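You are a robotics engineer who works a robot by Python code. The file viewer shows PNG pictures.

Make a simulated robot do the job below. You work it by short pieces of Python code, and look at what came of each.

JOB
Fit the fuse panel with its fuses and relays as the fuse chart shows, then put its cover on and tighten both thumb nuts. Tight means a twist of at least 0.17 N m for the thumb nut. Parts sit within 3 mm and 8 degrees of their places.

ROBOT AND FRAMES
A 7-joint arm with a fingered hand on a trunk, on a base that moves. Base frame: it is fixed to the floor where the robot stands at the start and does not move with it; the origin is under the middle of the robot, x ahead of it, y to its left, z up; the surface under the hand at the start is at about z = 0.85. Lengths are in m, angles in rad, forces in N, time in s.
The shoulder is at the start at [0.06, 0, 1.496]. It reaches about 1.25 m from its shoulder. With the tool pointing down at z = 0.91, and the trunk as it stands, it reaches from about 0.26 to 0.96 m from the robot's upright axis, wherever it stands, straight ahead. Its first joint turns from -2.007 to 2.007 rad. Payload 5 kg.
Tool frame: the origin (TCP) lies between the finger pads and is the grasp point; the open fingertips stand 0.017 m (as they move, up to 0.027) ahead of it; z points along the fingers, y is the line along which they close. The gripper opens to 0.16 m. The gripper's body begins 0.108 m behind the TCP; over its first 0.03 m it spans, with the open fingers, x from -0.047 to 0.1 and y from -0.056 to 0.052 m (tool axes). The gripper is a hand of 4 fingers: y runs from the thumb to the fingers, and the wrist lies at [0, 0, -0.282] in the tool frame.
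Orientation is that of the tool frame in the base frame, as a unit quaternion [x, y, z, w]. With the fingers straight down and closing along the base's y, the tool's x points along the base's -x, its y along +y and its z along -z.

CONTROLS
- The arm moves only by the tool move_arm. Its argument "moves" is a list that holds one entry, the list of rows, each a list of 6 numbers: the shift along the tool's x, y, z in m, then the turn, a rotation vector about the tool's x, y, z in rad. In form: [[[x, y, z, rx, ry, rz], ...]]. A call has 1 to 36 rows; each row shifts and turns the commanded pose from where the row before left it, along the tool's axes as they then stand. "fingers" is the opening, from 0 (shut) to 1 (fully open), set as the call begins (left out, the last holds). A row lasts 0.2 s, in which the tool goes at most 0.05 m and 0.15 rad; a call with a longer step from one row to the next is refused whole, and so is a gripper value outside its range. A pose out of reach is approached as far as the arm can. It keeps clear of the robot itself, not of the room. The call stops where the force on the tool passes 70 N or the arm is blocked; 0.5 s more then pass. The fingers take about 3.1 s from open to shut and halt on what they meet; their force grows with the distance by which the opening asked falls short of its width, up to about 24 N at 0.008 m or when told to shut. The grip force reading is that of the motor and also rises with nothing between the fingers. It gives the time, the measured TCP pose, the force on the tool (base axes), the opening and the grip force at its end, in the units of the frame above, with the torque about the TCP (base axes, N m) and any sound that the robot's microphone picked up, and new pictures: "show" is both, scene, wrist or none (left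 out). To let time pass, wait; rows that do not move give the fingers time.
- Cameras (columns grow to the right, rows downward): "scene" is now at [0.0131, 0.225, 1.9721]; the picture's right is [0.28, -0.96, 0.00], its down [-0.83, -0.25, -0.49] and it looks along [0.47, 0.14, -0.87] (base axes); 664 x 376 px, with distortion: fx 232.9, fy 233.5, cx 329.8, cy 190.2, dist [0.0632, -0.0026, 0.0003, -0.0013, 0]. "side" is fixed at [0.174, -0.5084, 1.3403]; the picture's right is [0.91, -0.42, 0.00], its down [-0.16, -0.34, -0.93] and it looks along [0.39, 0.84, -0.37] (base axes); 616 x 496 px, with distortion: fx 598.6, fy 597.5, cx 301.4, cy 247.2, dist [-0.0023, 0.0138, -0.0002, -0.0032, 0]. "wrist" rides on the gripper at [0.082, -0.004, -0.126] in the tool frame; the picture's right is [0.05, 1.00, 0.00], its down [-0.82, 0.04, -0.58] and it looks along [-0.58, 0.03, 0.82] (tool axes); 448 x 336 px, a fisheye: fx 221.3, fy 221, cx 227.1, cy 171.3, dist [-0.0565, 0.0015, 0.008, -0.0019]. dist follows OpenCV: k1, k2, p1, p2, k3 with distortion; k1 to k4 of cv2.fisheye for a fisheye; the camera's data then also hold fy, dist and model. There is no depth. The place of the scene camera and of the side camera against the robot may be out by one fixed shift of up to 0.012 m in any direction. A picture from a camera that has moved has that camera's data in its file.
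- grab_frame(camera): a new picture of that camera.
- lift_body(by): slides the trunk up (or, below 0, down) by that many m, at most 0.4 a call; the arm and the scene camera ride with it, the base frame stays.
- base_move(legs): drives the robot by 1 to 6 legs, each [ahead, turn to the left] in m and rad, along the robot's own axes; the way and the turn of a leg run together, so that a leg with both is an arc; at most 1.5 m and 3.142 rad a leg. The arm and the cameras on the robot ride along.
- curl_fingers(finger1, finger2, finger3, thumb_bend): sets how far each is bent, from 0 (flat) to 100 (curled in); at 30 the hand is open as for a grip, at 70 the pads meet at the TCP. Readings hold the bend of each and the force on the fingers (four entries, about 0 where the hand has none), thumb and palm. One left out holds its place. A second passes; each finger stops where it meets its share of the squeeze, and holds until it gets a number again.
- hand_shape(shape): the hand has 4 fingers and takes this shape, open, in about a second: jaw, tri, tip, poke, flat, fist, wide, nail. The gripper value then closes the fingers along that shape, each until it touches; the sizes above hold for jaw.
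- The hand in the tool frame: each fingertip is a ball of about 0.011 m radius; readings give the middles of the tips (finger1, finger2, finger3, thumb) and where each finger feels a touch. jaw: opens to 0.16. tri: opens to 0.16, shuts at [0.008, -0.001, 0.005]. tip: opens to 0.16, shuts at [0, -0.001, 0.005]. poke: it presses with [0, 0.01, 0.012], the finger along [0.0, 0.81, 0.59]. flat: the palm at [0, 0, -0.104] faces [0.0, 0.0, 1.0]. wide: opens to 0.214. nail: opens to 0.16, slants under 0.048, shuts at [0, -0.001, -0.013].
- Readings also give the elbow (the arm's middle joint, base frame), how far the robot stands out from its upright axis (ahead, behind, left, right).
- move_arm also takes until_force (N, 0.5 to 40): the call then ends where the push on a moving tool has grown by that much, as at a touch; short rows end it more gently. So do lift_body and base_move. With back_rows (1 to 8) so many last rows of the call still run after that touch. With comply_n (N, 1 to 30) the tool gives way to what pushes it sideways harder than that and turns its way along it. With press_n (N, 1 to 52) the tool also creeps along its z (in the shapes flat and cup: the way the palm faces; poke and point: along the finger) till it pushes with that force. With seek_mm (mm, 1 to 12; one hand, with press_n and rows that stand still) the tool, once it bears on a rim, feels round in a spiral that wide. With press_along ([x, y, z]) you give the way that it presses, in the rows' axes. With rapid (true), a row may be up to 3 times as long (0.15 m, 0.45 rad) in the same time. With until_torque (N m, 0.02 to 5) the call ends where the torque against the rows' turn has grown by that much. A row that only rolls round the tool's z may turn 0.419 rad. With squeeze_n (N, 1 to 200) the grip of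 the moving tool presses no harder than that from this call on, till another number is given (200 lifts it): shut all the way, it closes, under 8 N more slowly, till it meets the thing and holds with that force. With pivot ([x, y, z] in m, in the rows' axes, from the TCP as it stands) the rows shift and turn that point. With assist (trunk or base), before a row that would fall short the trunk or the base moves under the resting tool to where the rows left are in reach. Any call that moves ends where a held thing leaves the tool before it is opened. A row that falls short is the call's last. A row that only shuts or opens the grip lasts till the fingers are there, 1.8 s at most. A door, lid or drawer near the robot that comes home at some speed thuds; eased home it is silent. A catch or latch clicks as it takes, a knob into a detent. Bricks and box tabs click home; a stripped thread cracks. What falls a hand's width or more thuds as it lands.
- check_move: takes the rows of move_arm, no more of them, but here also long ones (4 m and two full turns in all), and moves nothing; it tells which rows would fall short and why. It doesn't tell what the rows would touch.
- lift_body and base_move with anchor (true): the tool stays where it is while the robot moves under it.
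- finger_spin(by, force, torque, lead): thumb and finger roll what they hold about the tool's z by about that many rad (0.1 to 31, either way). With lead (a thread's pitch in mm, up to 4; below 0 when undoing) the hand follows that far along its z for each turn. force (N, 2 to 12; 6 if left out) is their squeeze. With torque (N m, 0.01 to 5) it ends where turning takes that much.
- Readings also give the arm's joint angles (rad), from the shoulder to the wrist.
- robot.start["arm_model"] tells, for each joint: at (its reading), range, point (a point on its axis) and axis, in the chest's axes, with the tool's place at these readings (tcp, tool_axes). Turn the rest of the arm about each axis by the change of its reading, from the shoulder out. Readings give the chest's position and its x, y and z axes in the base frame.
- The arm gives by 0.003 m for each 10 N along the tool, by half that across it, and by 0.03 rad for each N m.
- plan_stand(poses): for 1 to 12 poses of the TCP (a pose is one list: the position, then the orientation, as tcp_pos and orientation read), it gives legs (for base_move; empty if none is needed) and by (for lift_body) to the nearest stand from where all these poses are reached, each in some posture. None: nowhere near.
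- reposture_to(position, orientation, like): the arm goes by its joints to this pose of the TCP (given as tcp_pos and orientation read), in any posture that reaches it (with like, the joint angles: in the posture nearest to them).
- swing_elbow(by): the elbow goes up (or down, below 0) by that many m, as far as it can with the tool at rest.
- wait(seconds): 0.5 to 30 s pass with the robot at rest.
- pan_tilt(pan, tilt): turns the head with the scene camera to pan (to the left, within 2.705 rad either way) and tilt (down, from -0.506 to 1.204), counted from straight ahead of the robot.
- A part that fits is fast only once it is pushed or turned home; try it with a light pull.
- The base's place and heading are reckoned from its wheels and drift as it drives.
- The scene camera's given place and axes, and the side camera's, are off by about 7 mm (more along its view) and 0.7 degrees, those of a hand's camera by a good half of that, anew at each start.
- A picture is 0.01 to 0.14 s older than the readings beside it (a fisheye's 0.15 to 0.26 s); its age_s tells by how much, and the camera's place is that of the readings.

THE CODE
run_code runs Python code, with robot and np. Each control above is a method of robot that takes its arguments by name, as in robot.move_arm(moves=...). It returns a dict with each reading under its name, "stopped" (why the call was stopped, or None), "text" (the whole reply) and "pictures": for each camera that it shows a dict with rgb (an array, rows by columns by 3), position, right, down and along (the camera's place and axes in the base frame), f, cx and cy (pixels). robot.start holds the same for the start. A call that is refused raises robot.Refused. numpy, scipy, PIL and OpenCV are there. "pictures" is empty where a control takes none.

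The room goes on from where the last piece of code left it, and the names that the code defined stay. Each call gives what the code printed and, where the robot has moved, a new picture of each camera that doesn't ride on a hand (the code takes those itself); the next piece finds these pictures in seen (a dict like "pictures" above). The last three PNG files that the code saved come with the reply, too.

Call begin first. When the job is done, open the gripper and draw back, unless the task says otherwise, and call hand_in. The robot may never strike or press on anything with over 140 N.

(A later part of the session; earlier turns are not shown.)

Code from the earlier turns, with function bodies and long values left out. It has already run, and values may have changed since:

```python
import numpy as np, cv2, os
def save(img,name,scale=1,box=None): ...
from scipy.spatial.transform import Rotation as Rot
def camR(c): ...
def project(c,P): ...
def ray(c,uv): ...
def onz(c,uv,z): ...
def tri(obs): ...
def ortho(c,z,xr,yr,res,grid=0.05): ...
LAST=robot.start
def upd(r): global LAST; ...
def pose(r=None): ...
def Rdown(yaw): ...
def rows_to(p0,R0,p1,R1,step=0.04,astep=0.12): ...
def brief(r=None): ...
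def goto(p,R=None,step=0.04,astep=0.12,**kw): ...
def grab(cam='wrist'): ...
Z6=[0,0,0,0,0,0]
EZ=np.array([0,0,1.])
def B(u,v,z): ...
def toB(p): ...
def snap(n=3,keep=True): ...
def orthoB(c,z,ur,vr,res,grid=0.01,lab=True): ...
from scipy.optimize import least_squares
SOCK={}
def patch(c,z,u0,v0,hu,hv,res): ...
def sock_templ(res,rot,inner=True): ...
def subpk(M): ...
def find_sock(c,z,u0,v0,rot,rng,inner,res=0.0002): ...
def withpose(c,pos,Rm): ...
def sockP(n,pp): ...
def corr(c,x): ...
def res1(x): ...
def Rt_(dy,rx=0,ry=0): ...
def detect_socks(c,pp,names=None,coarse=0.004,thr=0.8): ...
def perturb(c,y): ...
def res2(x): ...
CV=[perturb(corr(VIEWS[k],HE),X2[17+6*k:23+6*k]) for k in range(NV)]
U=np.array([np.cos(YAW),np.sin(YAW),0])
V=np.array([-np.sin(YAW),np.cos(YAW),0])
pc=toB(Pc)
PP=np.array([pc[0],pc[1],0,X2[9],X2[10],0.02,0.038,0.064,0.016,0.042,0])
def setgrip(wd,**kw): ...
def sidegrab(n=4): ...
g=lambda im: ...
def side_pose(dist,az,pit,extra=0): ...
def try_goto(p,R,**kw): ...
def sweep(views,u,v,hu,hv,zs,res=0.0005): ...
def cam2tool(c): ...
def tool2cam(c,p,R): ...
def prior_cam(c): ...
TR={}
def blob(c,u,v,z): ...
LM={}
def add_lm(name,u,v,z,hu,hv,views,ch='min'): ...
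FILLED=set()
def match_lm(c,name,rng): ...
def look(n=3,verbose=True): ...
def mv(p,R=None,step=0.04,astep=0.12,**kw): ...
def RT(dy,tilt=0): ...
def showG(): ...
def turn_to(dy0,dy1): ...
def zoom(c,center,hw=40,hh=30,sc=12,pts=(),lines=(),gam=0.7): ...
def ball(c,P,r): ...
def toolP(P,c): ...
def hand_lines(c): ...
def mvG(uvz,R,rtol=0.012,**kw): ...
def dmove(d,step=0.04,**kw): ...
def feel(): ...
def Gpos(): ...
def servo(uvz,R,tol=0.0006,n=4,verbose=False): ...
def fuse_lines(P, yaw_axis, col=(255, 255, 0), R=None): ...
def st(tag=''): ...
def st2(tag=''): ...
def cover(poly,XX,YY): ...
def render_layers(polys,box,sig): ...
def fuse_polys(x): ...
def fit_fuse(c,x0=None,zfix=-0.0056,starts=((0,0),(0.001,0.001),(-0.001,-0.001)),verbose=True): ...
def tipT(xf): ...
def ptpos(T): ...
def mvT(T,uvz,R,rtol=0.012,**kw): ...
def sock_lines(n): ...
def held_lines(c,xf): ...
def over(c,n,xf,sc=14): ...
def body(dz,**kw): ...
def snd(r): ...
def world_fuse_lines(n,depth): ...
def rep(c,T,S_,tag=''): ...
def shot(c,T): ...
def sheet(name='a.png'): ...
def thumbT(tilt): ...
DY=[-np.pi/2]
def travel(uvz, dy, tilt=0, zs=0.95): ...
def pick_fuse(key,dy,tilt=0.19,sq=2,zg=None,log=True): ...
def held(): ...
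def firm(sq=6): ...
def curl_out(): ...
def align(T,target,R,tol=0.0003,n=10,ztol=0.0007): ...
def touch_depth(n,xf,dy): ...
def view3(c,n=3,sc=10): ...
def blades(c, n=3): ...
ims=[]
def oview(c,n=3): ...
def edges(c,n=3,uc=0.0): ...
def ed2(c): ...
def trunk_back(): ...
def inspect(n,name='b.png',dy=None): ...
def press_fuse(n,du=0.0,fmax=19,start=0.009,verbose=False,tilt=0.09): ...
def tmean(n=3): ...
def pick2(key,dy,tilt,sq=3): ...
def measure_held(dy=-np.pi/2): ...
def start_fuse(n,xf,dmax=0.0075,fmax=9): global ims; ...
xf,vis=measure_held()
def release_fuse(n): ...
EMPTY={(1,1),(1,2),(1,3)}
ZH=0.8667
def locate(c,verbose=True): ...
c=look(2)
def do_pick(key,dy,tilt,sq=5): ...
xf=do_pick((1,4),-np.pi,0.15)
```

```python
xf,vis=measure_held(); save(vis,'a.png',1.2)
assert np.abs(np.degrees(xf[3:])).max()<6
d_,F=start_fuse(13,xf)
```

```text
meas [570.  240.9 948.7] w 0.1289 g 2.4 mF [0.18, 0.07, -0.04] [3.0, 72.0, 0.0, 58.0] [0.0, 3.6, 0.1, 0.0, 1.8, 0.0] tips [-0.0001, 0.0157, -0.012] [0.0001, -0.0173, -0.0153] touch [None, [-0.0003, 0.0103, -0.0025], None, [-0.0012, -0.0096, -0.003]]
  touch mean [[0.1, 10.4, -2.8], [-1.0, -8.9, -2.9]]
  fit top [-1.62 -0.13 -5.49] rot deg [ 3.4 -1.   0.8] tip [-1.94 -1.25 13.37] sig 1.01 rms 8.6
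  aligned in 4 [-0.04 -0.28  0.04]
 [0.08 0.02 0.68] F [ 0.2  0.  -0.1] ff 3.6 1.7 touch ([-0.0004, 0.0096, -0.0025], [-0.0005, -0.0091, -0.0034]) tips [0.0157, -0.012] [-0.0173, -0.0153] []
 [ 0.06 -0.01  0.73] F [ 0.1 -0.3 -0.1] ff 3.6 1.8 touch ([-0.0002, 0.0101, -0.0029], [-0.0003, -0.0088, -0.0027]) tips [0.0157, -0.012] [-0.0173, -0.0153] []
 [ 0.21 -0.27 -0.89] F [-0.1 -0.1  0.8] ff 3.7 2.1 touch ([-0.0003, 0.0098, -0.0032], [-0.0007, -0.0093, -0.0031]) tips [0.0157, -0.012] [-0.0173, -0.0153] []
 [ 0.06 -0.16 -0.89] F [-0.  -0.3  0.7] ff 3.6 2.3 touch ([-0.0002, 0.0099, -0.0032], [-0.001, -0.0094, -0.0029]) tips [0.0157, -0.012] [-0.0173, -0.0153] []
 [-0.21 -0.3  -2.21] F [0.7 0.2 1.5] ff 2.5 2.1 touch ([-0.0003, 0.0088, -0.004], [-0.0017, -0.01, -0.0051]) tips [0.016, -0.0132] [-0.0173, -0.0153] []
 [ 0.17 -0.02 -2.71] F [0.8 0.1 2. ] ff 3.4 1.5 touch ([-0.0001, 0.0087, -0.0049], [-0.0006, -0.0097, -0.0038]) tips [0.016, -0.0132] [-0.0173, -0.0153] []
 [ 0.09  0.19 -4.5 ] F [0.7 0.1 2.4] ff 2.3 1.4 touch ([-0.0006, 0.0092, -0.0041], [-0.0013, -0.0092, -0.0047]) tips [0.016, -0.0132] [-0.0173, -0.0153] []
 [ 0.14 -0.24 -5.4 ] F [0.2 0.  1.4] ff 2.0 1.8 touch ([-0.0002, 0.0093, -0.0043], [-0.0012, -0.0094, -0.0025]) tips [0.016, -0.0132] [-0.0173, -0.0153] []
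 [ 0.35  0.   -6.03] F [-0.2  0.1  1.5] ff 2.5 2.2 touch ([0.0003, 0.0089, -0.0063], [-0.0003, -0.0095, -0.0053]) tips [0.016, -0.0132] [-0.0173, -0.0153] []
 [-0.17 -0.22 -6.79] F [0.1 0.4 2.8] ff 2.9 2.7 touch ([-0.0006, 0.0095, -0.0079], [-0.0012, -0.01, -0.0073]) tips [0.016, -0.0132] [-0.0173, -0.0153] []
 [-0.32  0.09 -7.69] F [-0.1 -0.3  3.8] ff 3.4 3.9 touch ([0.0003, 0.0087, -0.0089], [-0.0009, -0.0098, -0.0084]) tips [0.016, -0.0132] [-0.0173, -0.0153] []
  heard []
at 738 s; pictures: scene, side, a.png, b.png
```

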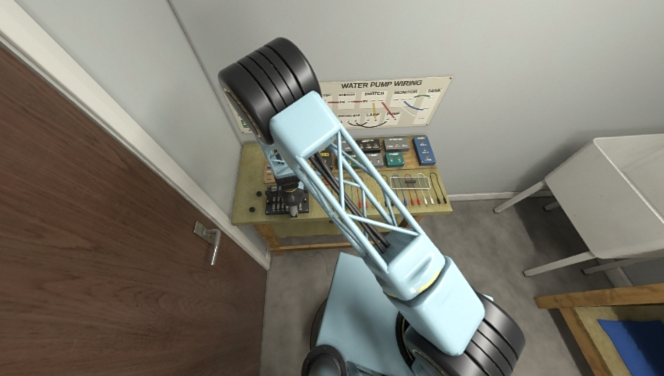

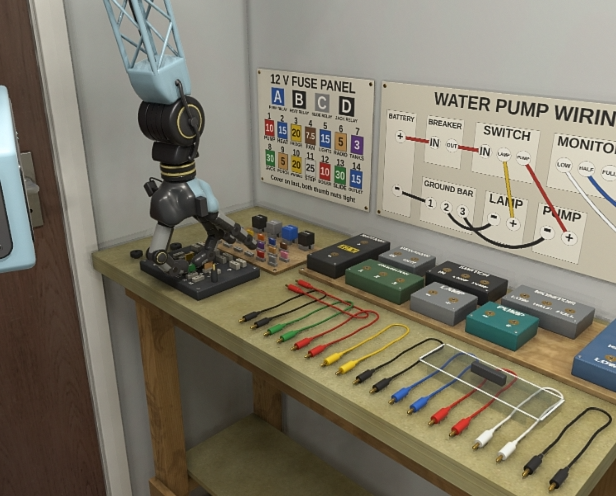

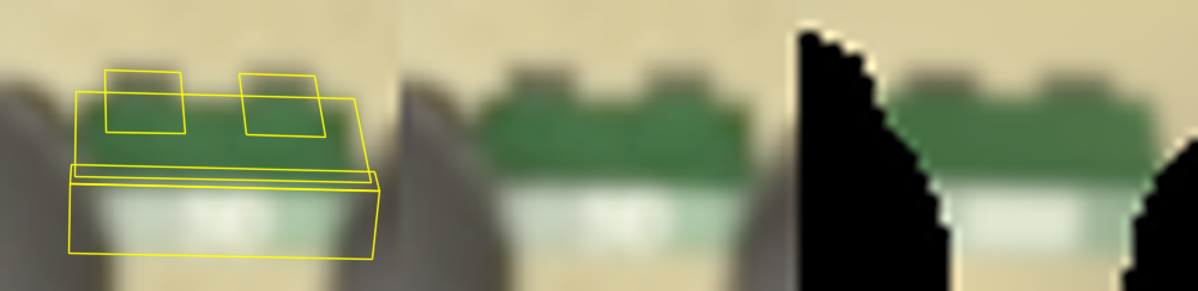

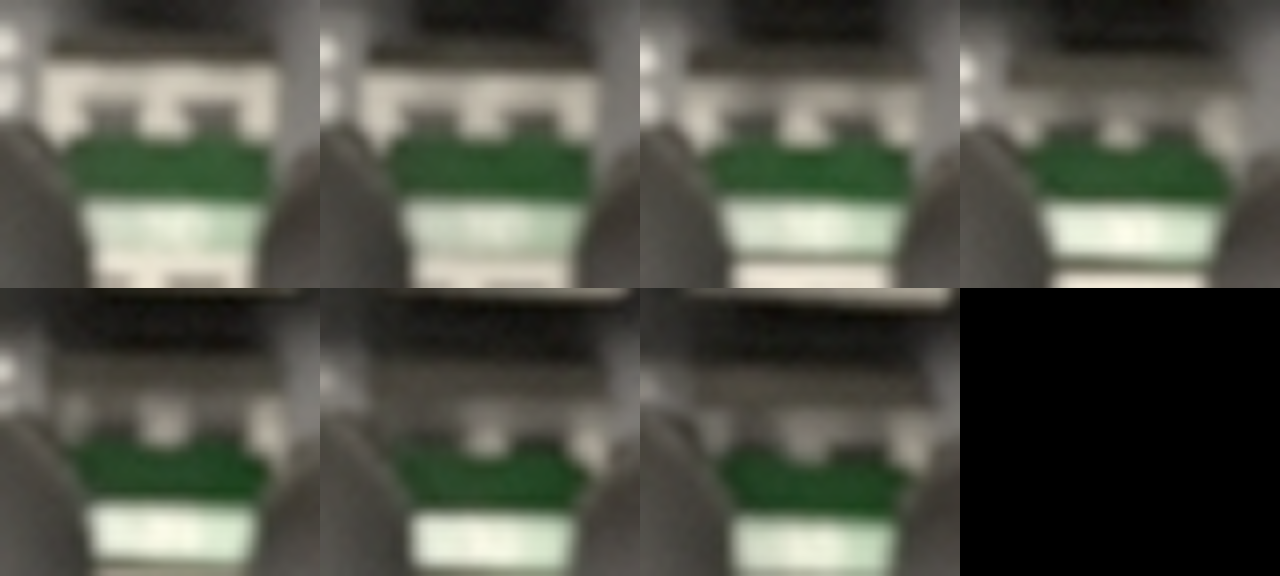

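```python
def push_more(n,xf,fmax=8,nmax=6):
    global ims
    T=tipT(xf); S_=toB(sockP(n,PP)); ims=[]; heard=[]
    for k in range(nmax):
        r=body(-0.001); heard+=snd(r); c=look(1,False); rep(c,T,S_); shot(c,T)
        if LAST['mean force'][2]>fmax or r['stopped']: break
    sheet('b.png'); print(heard)
push_more(13,xf)
```

```text
[-0.66 -0.57 -9.4 ] F [-1.   0.2  2.2] ff 2.2 3.3 touch ([0.0003, 0.0097, -0.0095], [-0.001, -0.0088, -0.0047]) tips [0.016, -0.0132] [-0.0173, -0.0153] []
 [-0.53 -0.52 -9.66] F [-0.8 -0.1  2.9] ff 3.7 3.0 touch ([-0.0001, 0.0151, -0.0081], [-0.0012, -0.0093, -0.006]) tips [0.016, -0.0132] [-0.0173, -0.0153] []
 [ -0.35  -0.34 -10.15] F [-0.9 -0.4  5.2] ff 6.4 2.9 touch ([0.0, 0.0192, -0.0072], [-0.0007, -0.0099, -0.0058]) tips [0.016, -0.0132] [-0.0173, -0.0153] []
 [ -0.37  -0.2  -10.27] F [-1.2 -0.1  6. ] ff 7.1 2.7 touch ([-0.0005, 0.0211, -0.0067], [-0.0012, -0.0095, -0.007]) tips [0.016, -0.0132] [-0.0173, -0.0153] []
 [ -0.49  -0.04 -11.04] F [-1.9  0.1  7.2] ff 7.6 2.5 touch ([-0.0004, 0.0212, -0.0067], [-0.0012, -0.0094, -0.0091]) tips [0.0155, -0.0136] [-0.0173, -0.0153] []
 [ -0.61   0.09 -11.45] F [-2.3 -0.2  7.5] ff 8.8 2.1 touch ([0.0003, 0.0229, -0.0088], [-0.0016, -0.0088, -0.0094]) tips [0.0176, -0.0138] [-0.0173, -0.0153] []
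[]
at 746 s; pictures: scene, side, b.png
```

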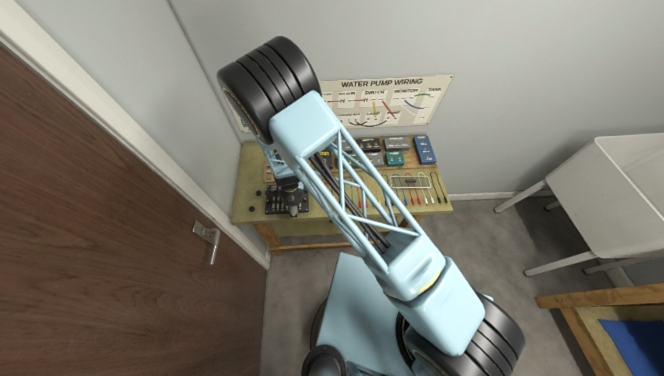

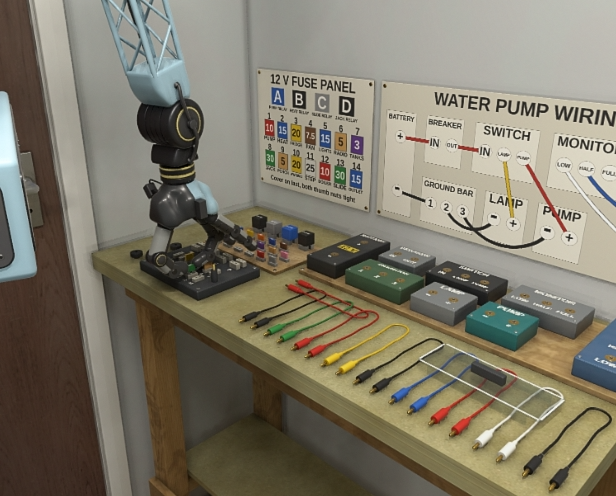

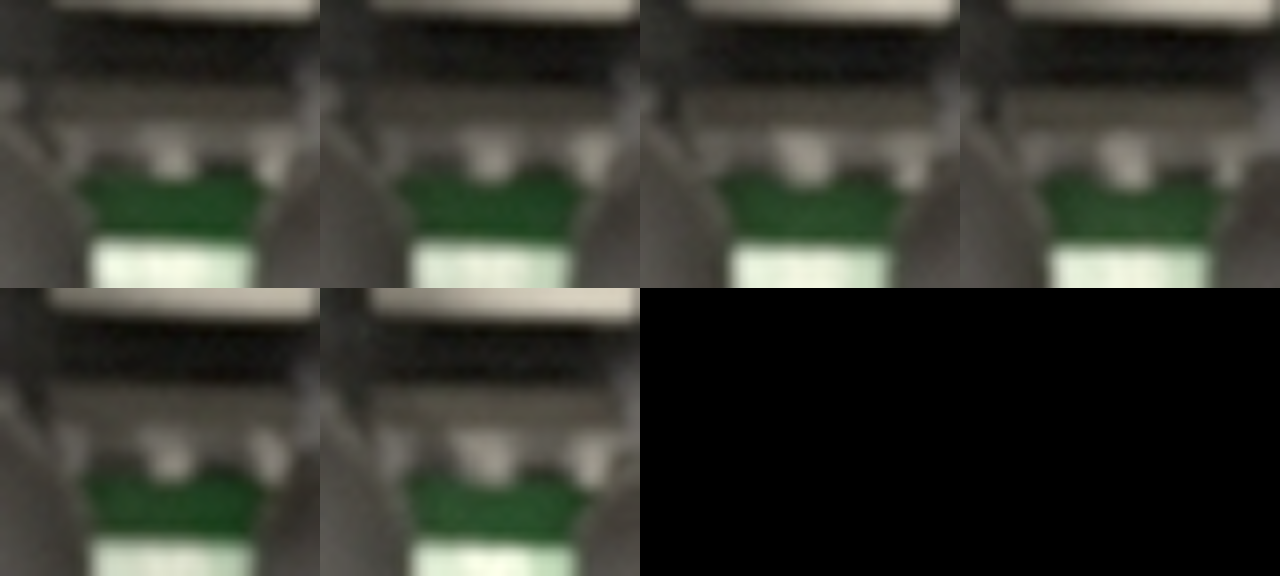

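```python
S13=toB(sockP(13,PP)); T=tipT(xf); ors=[]
c=look(4,False); print(edges(c,13)); ors.append(oview(c,13))
for k in range(3):
    body(0.002); c=look(4,False); rep(c,T,S13); print(edges(c,13)); ors.append(oview(c,13))
save(np.hstack(ors),'a.png',1.3)
```

```text
(np.float64(0.3), np.float64(1.4))
 [ -0.75  -0.2  -11.61] F [-3.6 -0.2  4. ] ff 5.4 1.8 touch ([0.0002, 0.0256, -0.0082], [-0.0012, -0.0091, -0.0087]) tips [0.0173, -0.0147] [-0.0173, -0.0153] []
(np.float64(0.0), np.float64(1.0))
 [ -0.13  -0.09 -10.06] F [-2.5  0.1  2. ] ff 3.8 1.2 touch ([0.0004, 0.0253, -0.0072], [-0.0035, -0.0091, -0.0028]) tips [0.0178, -0.0136] [-0.0173, -0.0153] []
(np.float64(0.1), np.float64(0.8))
 [-0.38 -0.26 -8.27] F [-0.9  0.5  2.1] ff 2.3 1.5 touch ([0.0002, 0.0222, -0.0058], [-0.0012, -0.0086, -0.0031]) tips [0.019, -0.0115] [-0.0173, -0.0147] []
(np.float64(-0.3), np.float64(0.0))
at 751 s; pictures: scene, side, a.png
```

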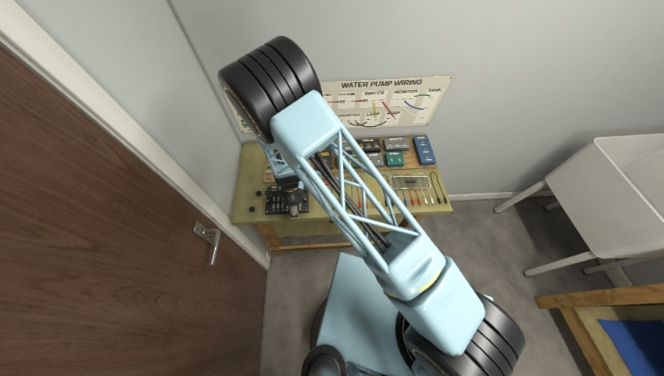

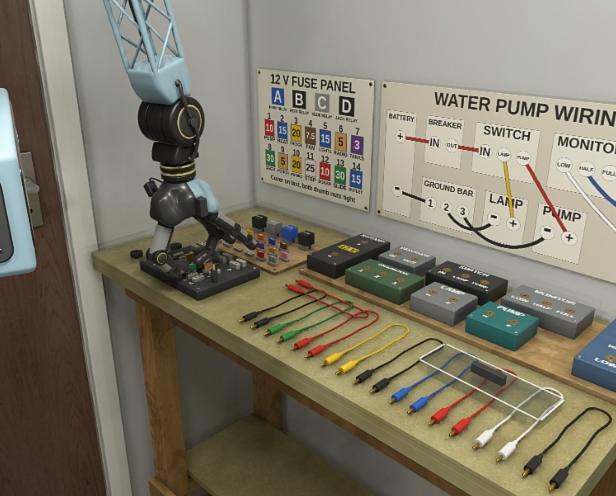

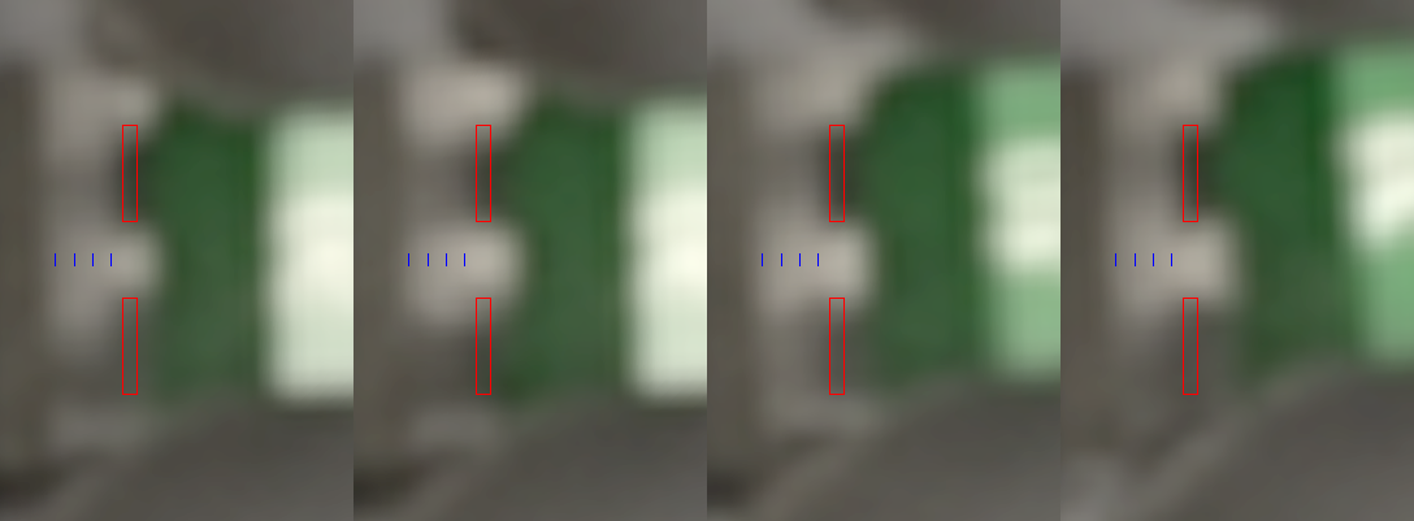

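```python
ors=[]
for k in range(3):
    dmove((-0.001,0,0)); c=look(4,False); rep(c,T,S13); print(edges(c,13)); ors.append(oview(c,13))
save(np.hstack(ors),'a.png',1.3)
save(zoom(c,project(c,sockP(13,PP)+EZ*0.008),45,30,14,lines=sock_lines(13)+hand_lines(c),gam=0.6),'b.png')
```

```text
[-1.14 -0.03 -8.25] F [ 0.6 -0.1  1. ] ff 2.1 1.1 touch ([0.0004, 0.0161, -0.009], [-0.0008, -0.0066, -0.0065]) tips [0.019, -0.0115] [-0.0173, -0.0147] []
(np.float64(0.0), np.float64(0.7))
 [-1.87  0.35 -8.58] F [1.3 0.1 2.3] ff 3.4 0.8 touch ([0.0, 0.0205, -0.0084], [-0.0006, -0.0071, -0.0129]) tips [0.019, -0.0115] [-0.0173, -0.0147] []
(np.float64(-0.2), np.float64(1.3))
 [-2.67  0.67 -8.53] F [ 0.8 -0.1  1.2] ff 2.1 0.8 touch ([-0.0002, 0.0155, -0.0096], [0.0, -0.0068, -0.013]) tips [0.019, -0.0115] [-0.0173, -0.0147] []
(np.float64(0.1), np.float64(1.7))
at 754 s; pictures: scene, side, a.png, b.png
```

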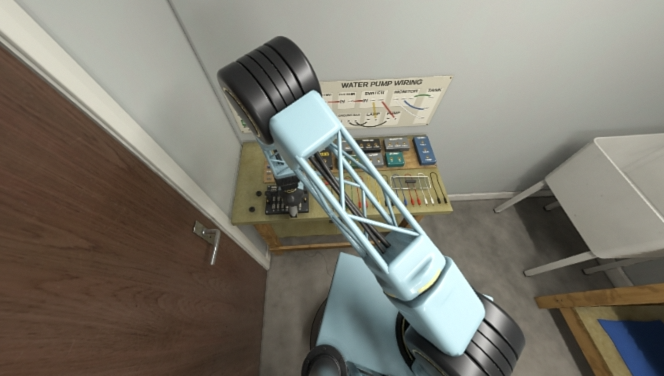

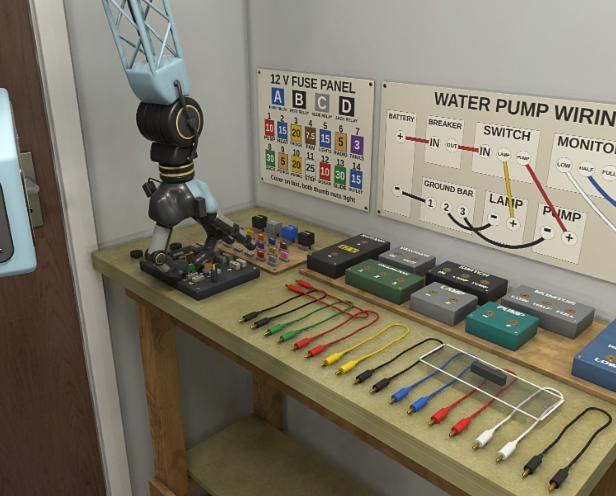

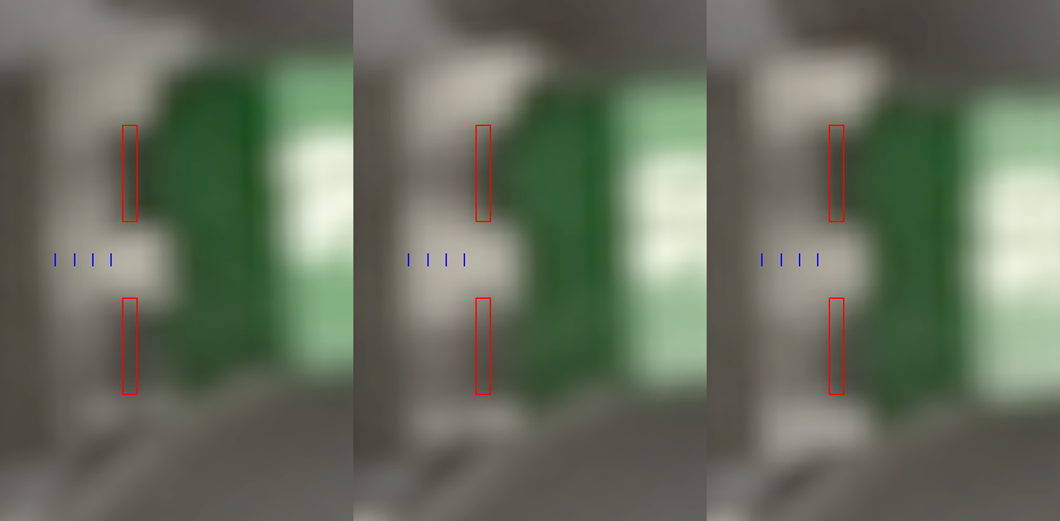

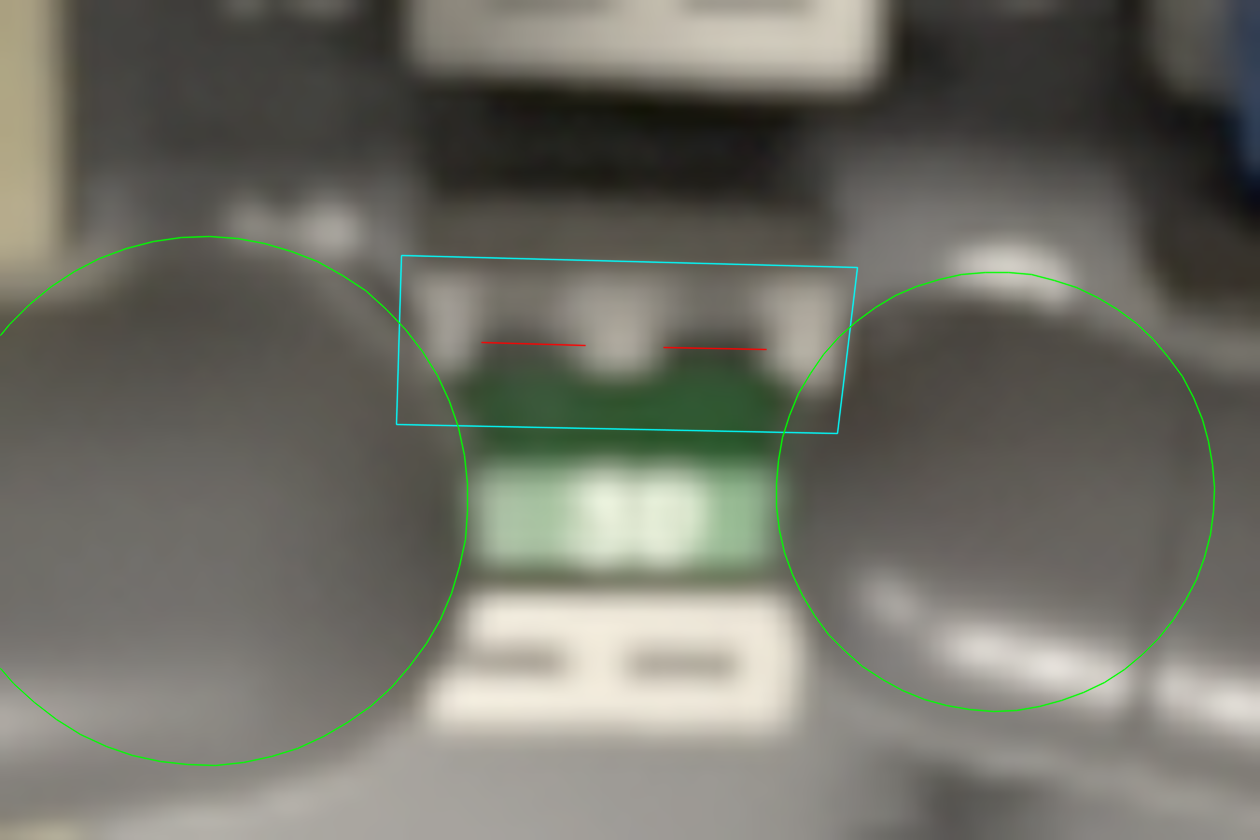

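```python
ors=[]
dmove((-0.0007,-0.0006,0)); c=look(2,False); rep(c,T,S13)
upd(robot.move_arm(moves=[[Z6]],fingers=0.005/0.16,squeeze_n=12)); st2('sq'); upd(robot.wait(seconds=0.5)); st2('sq')
curl_out(); c=look(3,False); rep(c,T,S13); print(edges(c,13)); ors.append(oview(c,13))
for k in range(6):
    r=body(-0.001); print(snd(r),end=''); c=look(3,False); rep(c,T,S13); print(edges(c,13)); ors.append(oview(c,13))
    if LAST['mean force'][2]>15 or r['stopped']: break
save(np.hstack(ors),'a.png',min(1.3,1500/(272*len(ors))))
```

```text
[-3.39 -0.26 -8.64] F [ 1.  -0.3  0.5] ff 1.6 0.9 touch ([0.0012, 0.0136, -0.0117], [-0.0001, -0.0074, -0.0122]) tips [0.019, -0.0115] [-0.0173, -0.0147] []
sq [560.6 322.3 887.4] w 0.0124 g 12.2 mF [0.74, 0.22, 1.07] [14.0, 71.0, 14.0, 59.0] [0.0, 9.9, 0.1, 0.0, 9.0, 0.0] tips [-0.0001, 0.0181, -0.0116] [-0.001, -0.0165, -0.0145] touch [None, [-0.0002, 0.0113, -0.0037], None, [-0.0016, -0.007, -0.0064]]
sq [560.6 322.3 887.4] w 0.0123 g 11.8 mF [0.76, 0.11, 1.84] [20.0, 71.0, 21.0, 59.0] [0.5, 8.6, 2.7, 0.0, 9.4, 0.0] tips [-0.0001, 0.0181, -0.0116] [-0.001, -0.0165, -0.0145] touch [[0.0262, 0.1029, 0.0101], [-0.0003, 0.0115, -0.0041], [-0.0313, 0.1024, 0.0097], [-0.0014, -0.0068, -0.0069]]
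  bend [2.0, 71.0, 4.0, 59.0] [0.0, 10.2, 0.0, 0.1, 9.1, 0.0]
 [-3.03 -0.1  -8.91] F [ 1.5 -0.   2.1] ff 10.4 8.7 touch ([-0.0001, 0.0119, -0.004], [-0.0005, -0.0069, -0.0064]) tips [0.0181, -0.0116] [-0.0165, -0.0145] []
(np.float64(0.3), np.float64(1.2))
[] [-2.88 -0.34 -9.13] F [0.8 0.8 3.1] ff 11.7 9.2 touch ([-0.0002, 0.0127, -0.0035], [-0.0014, -0.0075, -0.0071]) tips [0.0181, -0.0116] [-0.0165, -0.0145] []
(np.float64(0.2), np.float64(1.0))
[] [-2.87 -0.11 -9.44] F [-0.4 -0.4  6. ] ff 14.2 10.3 touch ([0.0001, 0.0156, -0.0057], [-0.0011, -0.0079, -0.0071]) tips [0.0181, -0.0116] [-0.0165, -0.0145] []
(np.float64(0.6), np.float64(1.5))
[] [ -2.75  -0.24 -10.03] F [-0.7  0.5  7. ] ff 16.1 7.9 touch ([-0.0008, 0.0191, -0.0045], [-0.0007, -0.007, -0.0097]) tips [0.0181, -0.0116] [-0.0165, -0.0145] []
(np.float64(0.1), np.float64(1.0))
[] [ -3.48  -0.03 -10.5 ] F [-2.3 -0.1  7.5] ff 13.6 6.2 touch ([0.0004, 0.0218, -0.0055], [-0.001, -0.0064, -0.0117]) tips [0.0184, -0.0122] [-0.0161, -0.0162] []
(np.float64(0.5), np.float64(1.5))
[] [ -3.69  -0.21 -11.2 ] F [-3.6  0.5  9.9] ff 15.0 6.2 touch ([0.0, 0.0232, -0.0073], [-0.0006, -0.0061, -0.0105]) tips [0.0184, -0.0122] [-0.0161, -0.0162] []
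(np.float64(0.2), np.float64(0.9))
[] [ -4.04  -0.19 -11.7 ] F [-4.5  0.7 10. ] ff 14.0 5.2 touch ([0.0, 0.0253, -0.0082], [-0.0007, -0.0063, -0.0121]) tips [0.0202, -0.0138] [-0.0161, -0.0162] []
(np.float64(0.1), np.float64(1.2))
at 769 s; pictures: scene, side, a.png
```

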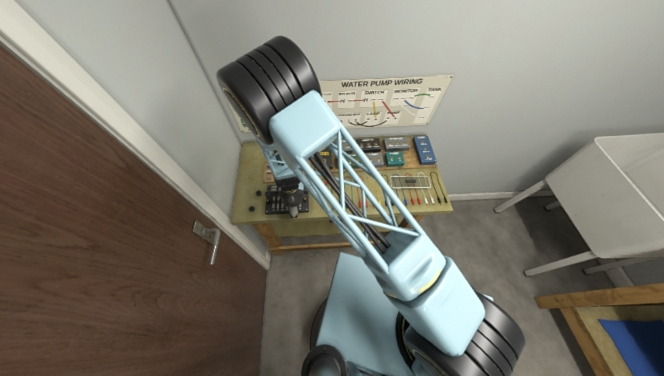

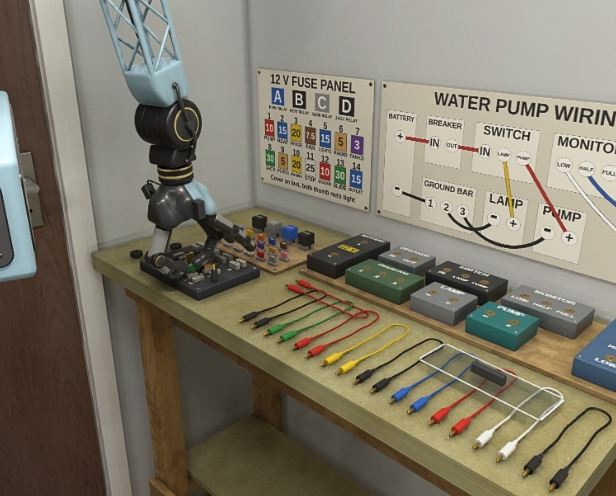

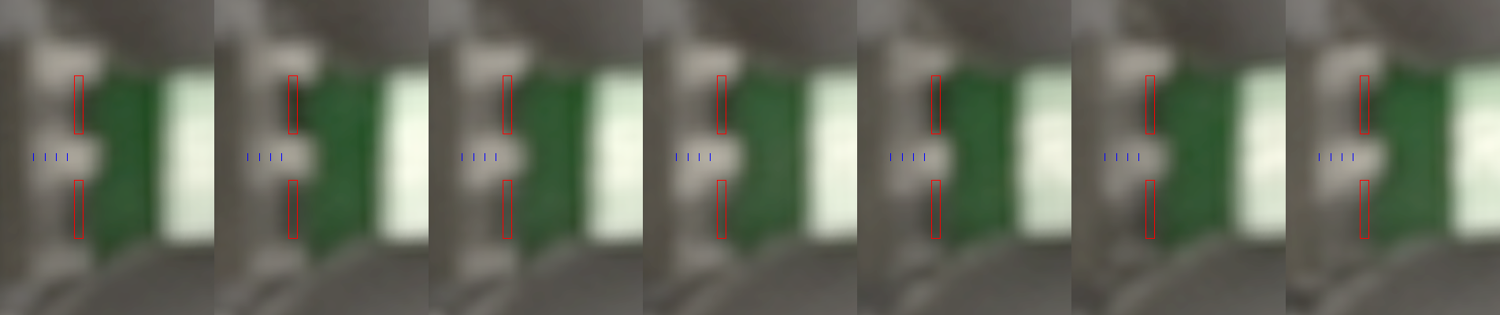

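```python
ors=[]
body(0.002); c=look(2,False); rep(c,T,S13); ors.append(oview(c,13))
setgrip(0.026,squeeze_n=6); c=look(3,False); rep(c,T,S13); print(edges(c,13)); ors.append(oview(c,13))
body(0.005); c=look(3,False); rep(c,T,S13); print(edges(c,13)); ors.append(oview(c,13))
body(0.012); c=look(3,False); rep(c,T,S13); print(edges(c,13)); ors.append(oview(c,13))
save(np.hstack(ors),'a.png',1.3)
FILLED.add(13); trunk_back(); look(1,False)
dmove((0,0,0.93-Gpos()[2]),step=0.01); _=inspect(13)
```

```text
[ -4.85   0.06 -11.02] F [-3.8  0.2  5.6] ff 9.4 3.7 touch ([0.0003, 0.0256, -0.0079], [0.0002, -0.0051, -0.0126]) tips [0.0213, -0.0129] [-0.0133, -0.0161] []
 [ -4.56   0.13 -11.51] F [-3.7  0.4  5.9] ff 6.1 0.0 touch ([-0.0007, 0.0334, -0.0061], None) tips [0.0267, -0.0136] [-0.0194, -0.0162] []
(np.float64(0.1), np.float64(1.4))
 [-2.78 -0.04 -8.08] F [ 0.1 -0.2  0.2] ff 0.6 0.1 touch ([-0.0004, 0.0311, -0.0038], None) tips [0.0232, -0.0109] [-0.0239, -0.014] []
(np.float64(0.1), np.float64(1.7))
 [-3.37 -0.32  3.91] F [ 0.   0.2 -0. ] ff 0.0 0.0 touch None tips [0.0232, -0.0109] [-0.025, -0.0135] []
(np.float64(0.7), np.float64(2.9))
at 784 s; pictures: scene, side, a.png, b.png
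```

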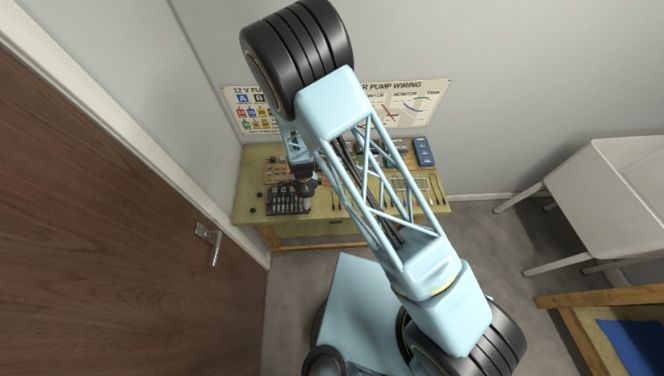

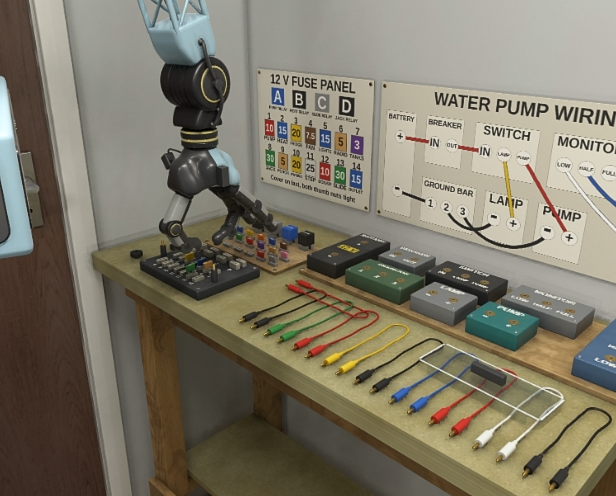

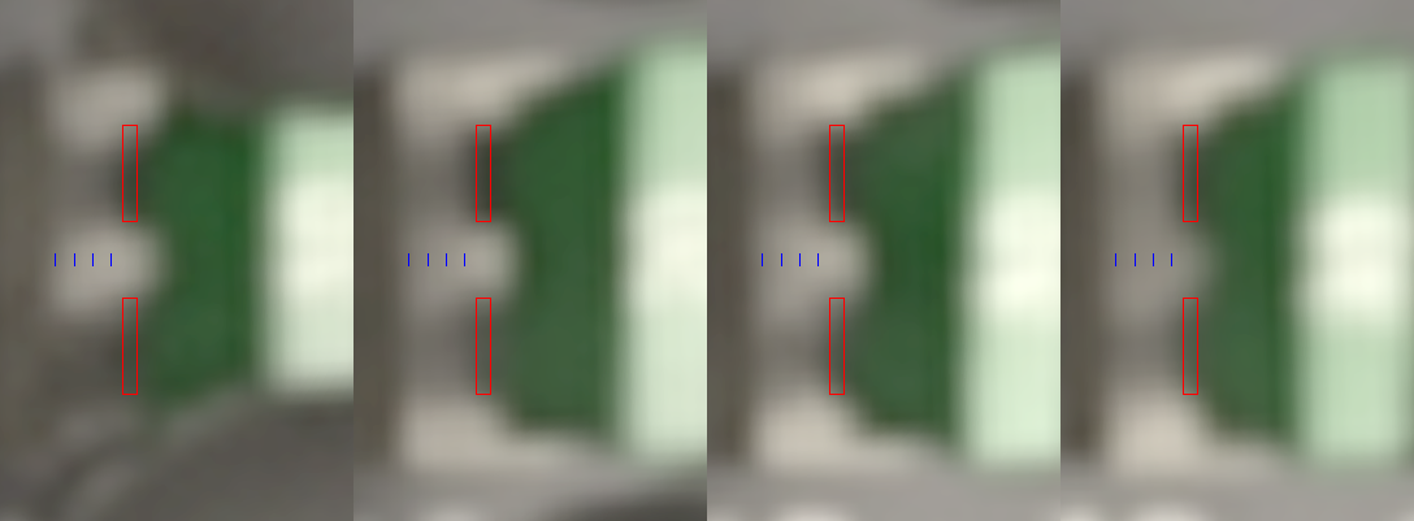

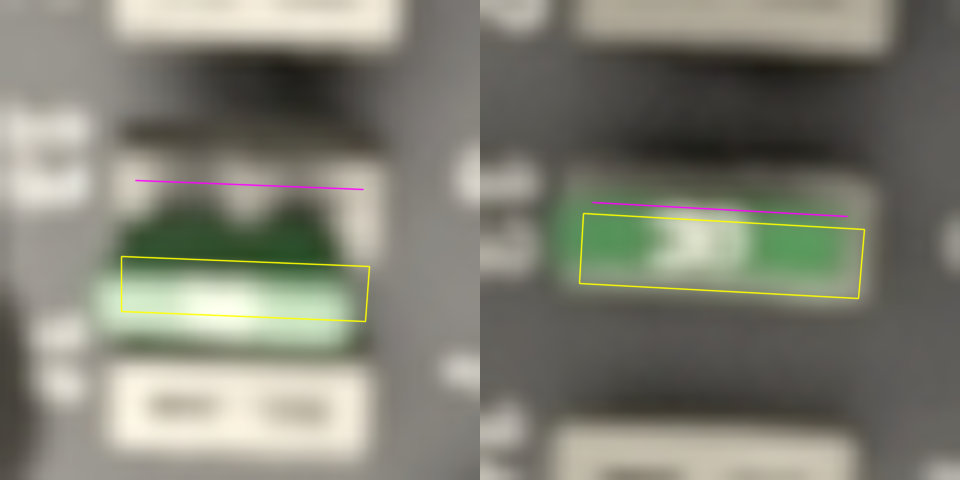

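```python
press_fuse(13,tilt=0.11); _=inspect(13)
```

```text
aligned in 1 [0.37 0.02 0.58]
  press 7.6:0.0 6.5:0.0 5.8:1.9 5.4:2.9 5.5:5.4 4.9:7.2 4.1:9.3 4.5:11.5 2.1:9.1* 0.9:8.8 -0.0:9.4 -0.9:11.0 -0.5:13.7 -1.1:15.3 -0.9:19.8
  heard ['heard: snap'] ff [0.0, 0.0, 0.1, 0.0, 19.6, 0.1] touch [None, None, None, [0.0003, -0.0221, -0.0029]]
at 819 s; pictures: scene, side, b.png
```

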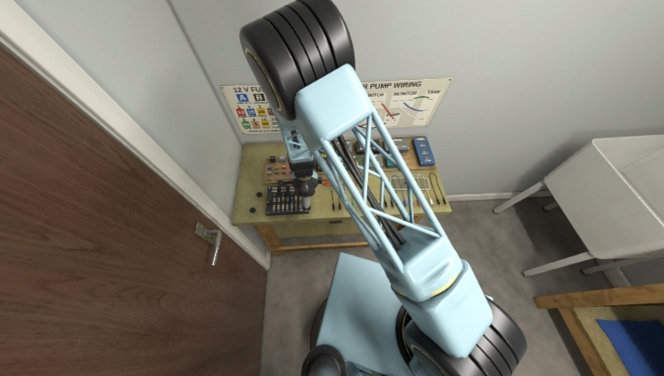

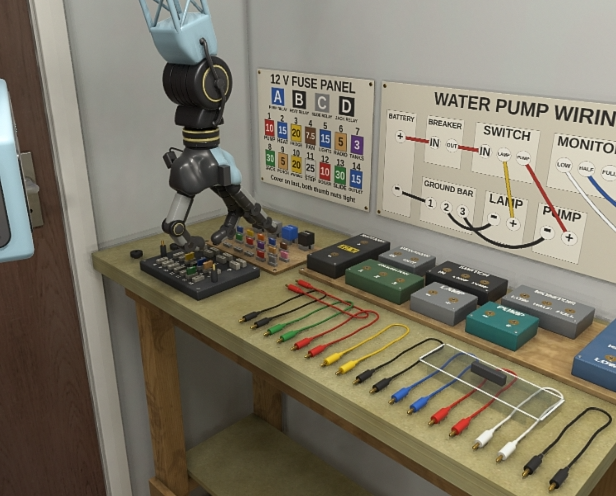

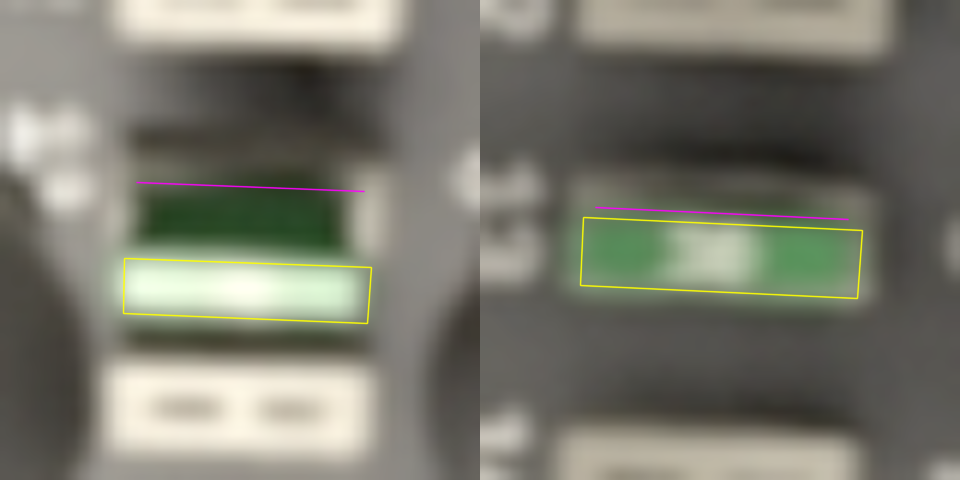

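```python
def cyl_lines(u,v,r,z0,z1,col):
    t=np.linspace(0,2*np.pi,40)[:,None]
    return [(B(u,v,z)+r*(np.cos(t)*U+np.sin(t)*V),col) for z in (z0,z1)]
def stud_lines(v,zs=0.8985,zt=0.9115): return cyl_lines(pc[0],v,0.0045,0.8718,zs,(0,255,255))+cyl_lines(pc[0],v,0.002,zs,zt,(255,0,0))
rows_=[]
for v in (pc[1]+0.081,pc[1]-0.081):
    rows_.append(np.hstack([zoom(CV[i],project(CV[i],B(pc[0],v,0.893)),17,17,10,lines=stud_lines(v),gam=0.55) for i in ((1,10,11,20) if v>0.36 else (1,7,8,10))]))
save(np.vstack(rows_),'a.png')
```

```text
at 819 s; pictures: a.png
```

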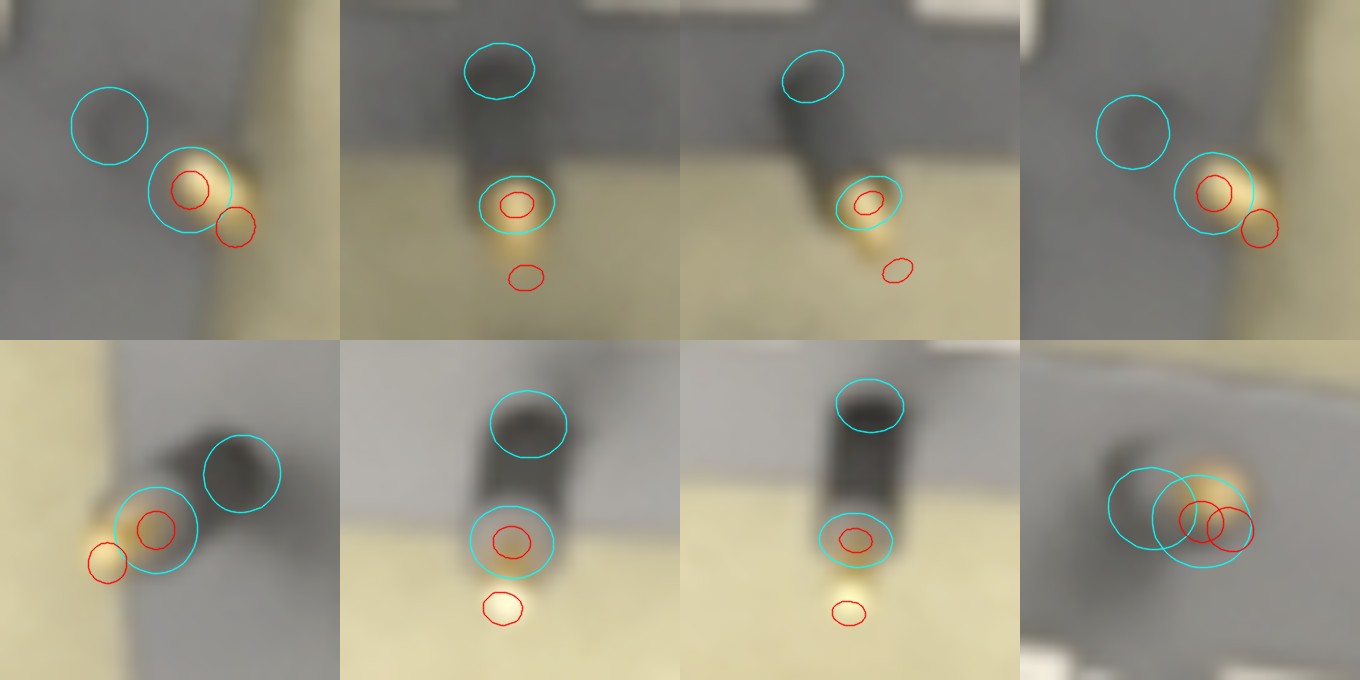

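```python
def do_pick(key,dy,tilt,sq=6):
    c=pick2(key,dy,tilt,sq); assert c is not False
    EMPTY.add(key)
    t_=tmean(4); assert t_[0][2]<-0.0024, 'shallow'
    curl_out()
    xf,vis=measure_held(); save(vis,'a.png',1.2)
    assert np.abs(np.degrees(xf[3:])).max()<6
    return xf
xf=do_pick((1,5),-np.pi,0.19)
d_,F=start_fuse(1,xf,dmax=0.0048,fmax=6)
```

```text
down [724.4 311.8 873.8] w 0.0193 g 0.0 mF [-0.08, 0.16, 0.13] [1.0, 70.0, 3.0, 55.0] [0.0, 0.0, 0.1, 0.0, 0.0, 0.0] tips [-0.0003, 0.0206, -0.0126] [0.0006, -0.0234, -0.014] touch None
closed [724.4 311.4 874.7] w 0.1289 g 4.2 mF [0.62, -1.89, 2.36] [4.0, 72.0, 7.0, 58.0] [0.1, 5.8, 0.0, 0.0, 1.8, 0.1] tips [-0.0001, 0.0156, -0.0119] [0.0003, -0.0183, -0.015] touch [None, [0.0, 0.0103, -0.0047], None, [-0.0003, -0.0096, -0.0093]]
deeper [724.5 311.5 874.6] w 0.1289 g 4.6 mF [0.4, -2.02, 3.08] [4.0, 72.0, 7.0, 58.0] [0.0, 6.4, 0.0, 0.1, 1.8, 0.0] tips [-0.0001, 0.0156, -0.0119] [0.0003, -0.0183, -0.015] touch [None, [-0.0006, 0.01, -0.005], None, [0.0, -0.0089, -0.0085]]
deeper [724.4 311.4 874.2] w 0.1286 g 4.4 mF [0.46, -1.82, 5.11] [4.0, 72.0, 7.0, 58.0] [0.0, 7.7, 0.0, 0.0, 2.5, 0.1] tips [-0.0006, 0.0171, -0.0132] [0.0003, -0.0183, -0.015] touch [None, [0.0, 0.0098, -0.0047], None, [0.0003, -0.0093, -0.0092]]
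up [724.2 311.5 874.7] w 0.1286 g 3.6 mF [0.85, -1.29, 1.87] [4.0, 72.0, 7.0, 58.0] [0.1, 6.2, 0.0, 0.0, 1.6, 0.1] tips [-0.0005, 0.017, -0.0107] [0.0003, -0.0183, -0.015] touch [None, [0.0005, 0.0103, -0.0036], None, [0.0006, -0.0091, -0.0097]]
up [723.9 311.9 876. ] w 0.1286 g 4.0 mF [0.23, -0.7, 0.42] [4.0, 72.0, 7.0, 58.0] [0.1, 6.1, 0.0, 0.1, 2.0, 0.1] tips [-0.0002, 0.017, -0.0123] [0.0003, -0.0183, -0.015] touch [None, [0.0005, 0.0085, -0.0045], None, [0.0004, -0.0096, -0.0063]]
up [724.1 312.2 878. ] w 0.1286 g 3.4 mF [-0.24, 0.3, 0.15] [4.0, 72.0, 7.0, 58.0] [0.0, 4.6, 0.0, 0.1, 2.3, 0.0] tips [-0.0002, 0.017, -0.0123] [0.0003, -0.0183, -0.015] touch [None, [-0.0004, 0.009, -0.0034], None, [-0.0004, -0.0106, -0.0042]]
up [723.6 312.5 880.7] w 0.1286 g 2.8 mF [0.28, 0.3, -0.31] [4.0, 73.0, 7.0, 58.0] [0.1, 3.7, 0.1, 0.0, 1.9, 0.0] tips [-0.0005, 0.0146, -0.0117] [0.0003, -0.0183, -0.015] touch [None, [0.0003, 0.0082, -0.0048], None, [0.0001, -0.0105, -0.0034]]
up [724.  312.1 885.2] w 0.1274 g 2.5 mF [-0.13, -0.46, 0.11] [4.0, 73.0, 5.0, 58.0] [0.0, 3.2, 0.1, 0.1, 1.6, 0.1] tips [-0.0005, 0.0146, -0.0117] [0.0007, -0.0193, -0.0133] touch [None, [0.0002, 0.0074, -0.0045], None, [-0.0003, -0.0109, -0.0029]]
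  touch [[0.3, 8.3, -4.0], [-0.0, -10.7, -2.8]]
  bend [4.0, 73.0, 5.0, 58.0] [0.1, 3.1, 0.0, 0.1, 1.7, 0.0]
meas [570.8 241.1 951. ] w 0.1273 g 1.9 mF [-0.06, -0.23, 0.21] [4.0, 73.0, 5.0, 58.0] [0.0, 2.8, 0.0, 0.0, 1.8, 0.1] tips [-0.0005, 0.0146, -0.0117] [0.0007, -0.0193, -0.0133] touch [None, [0.0007, 0.0083, -0.0039], None, [-0.0002, -0.0097, -0.0029]]
  touch mean [[-0.0, 7.6, -4.0], [0.2, -10.7, -2.6]]
  fit top [-0.82 -1.76 -5.71] rot deg [ 0.7 -1.2 -0.5] tip [-1.21 -2.   13.19] sig 0.93 rms 6.8
  aligned in 2 [-0.3  -0.16 -0.38]
 [-0.08  0.17  0.31] F [-0.2 -0.2 -0.1] ff 2.8 1.7 touch ([-0.0007, 0.008, -0.0037], [-0.0003, -0.0098, -0.0035]) tips [0.0146, -0.0117] [-0.0193, -0.0133] []
 [-0.06 -0.11 -0.73] F [ 0.  -0.8 -0. ] ff 5.8 2.6 touch ([0.0016, 0.0083, -0.0049], [-0.0007, -0.0108, -0.0037]) tips [0.0146, -0.0117] [-0.0193, -0.0133] []
 [-0.08  0.16 -1.37] F [ 0.7 -0.6  0.2] ff 3.8 3.0 touch ([-0.0001, 0.0084, -0.0043], [0.0007, -0.0111, -0.0032]) tips [0.0151, -0.0122] [-0.0193, -0.0133] []
 [-0.13 -0.43 -2.07] F [ 0.3 -0.   2. ] ff 2.5 2.7 touch ([-0.0002, 0.007, -0.0054], [0.0002, -0.0115, -0.004]) tips [0.0151, -0.0122] [-0.0187, -0.0154] []
 [ 0.08 -0.26 -2.52] F [-0.5 -0.4  2.8] ff 2.4 2.7 touch ([0.0003, 0.0071, -0.0048], [-0.0002, -0.0117, -0.0048]) tips [0.0138, -0.0132] [-0.0173, -0.0147] []
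 [-0.4   0.14 -3.19] F [-0.5 -0.4  2.7] ff 1.8 4.9 touch ([0.0001, 0.0074, -0.0045], [-0.0008, -0.011, -0.0033]) tips [0.0138, -0.0132] [-0.0173, -0.0147] []
 [-0.53  0.3  -3.86] F [-0.8 -0.4  4.7] ff 2.6 6.6 touch ([0.0001, 0.0065, -0.0054], [-0.0013, -0.0111, -0.0046]) tips [0.0138, -0.0132] [-0.0173, -0.0147] []
 [-0.8  -0.08 -4.44] F [-1.2 -0.1  5.6] ff 2.9 7.5 touch ([0.0012, 0.0073, -0.0053], [-0.0003, -0.0114, -0.0049]) tips [0.0138, -0.0132] [-0.0173, -0.0147] []
 [-1.13  0.32 -5.08] F [-1.4 -0.2  6.9] ff 3.4 9.9 touch ([0.0, 0.0073, -0.0061], [-0.0014, -0.0104, -0.0047]) tips [0.0133, -0.0125] [-0.0177, -0.0164] []
  heard []
at 885 s; pictures: scene, side, a.png, b.png
```

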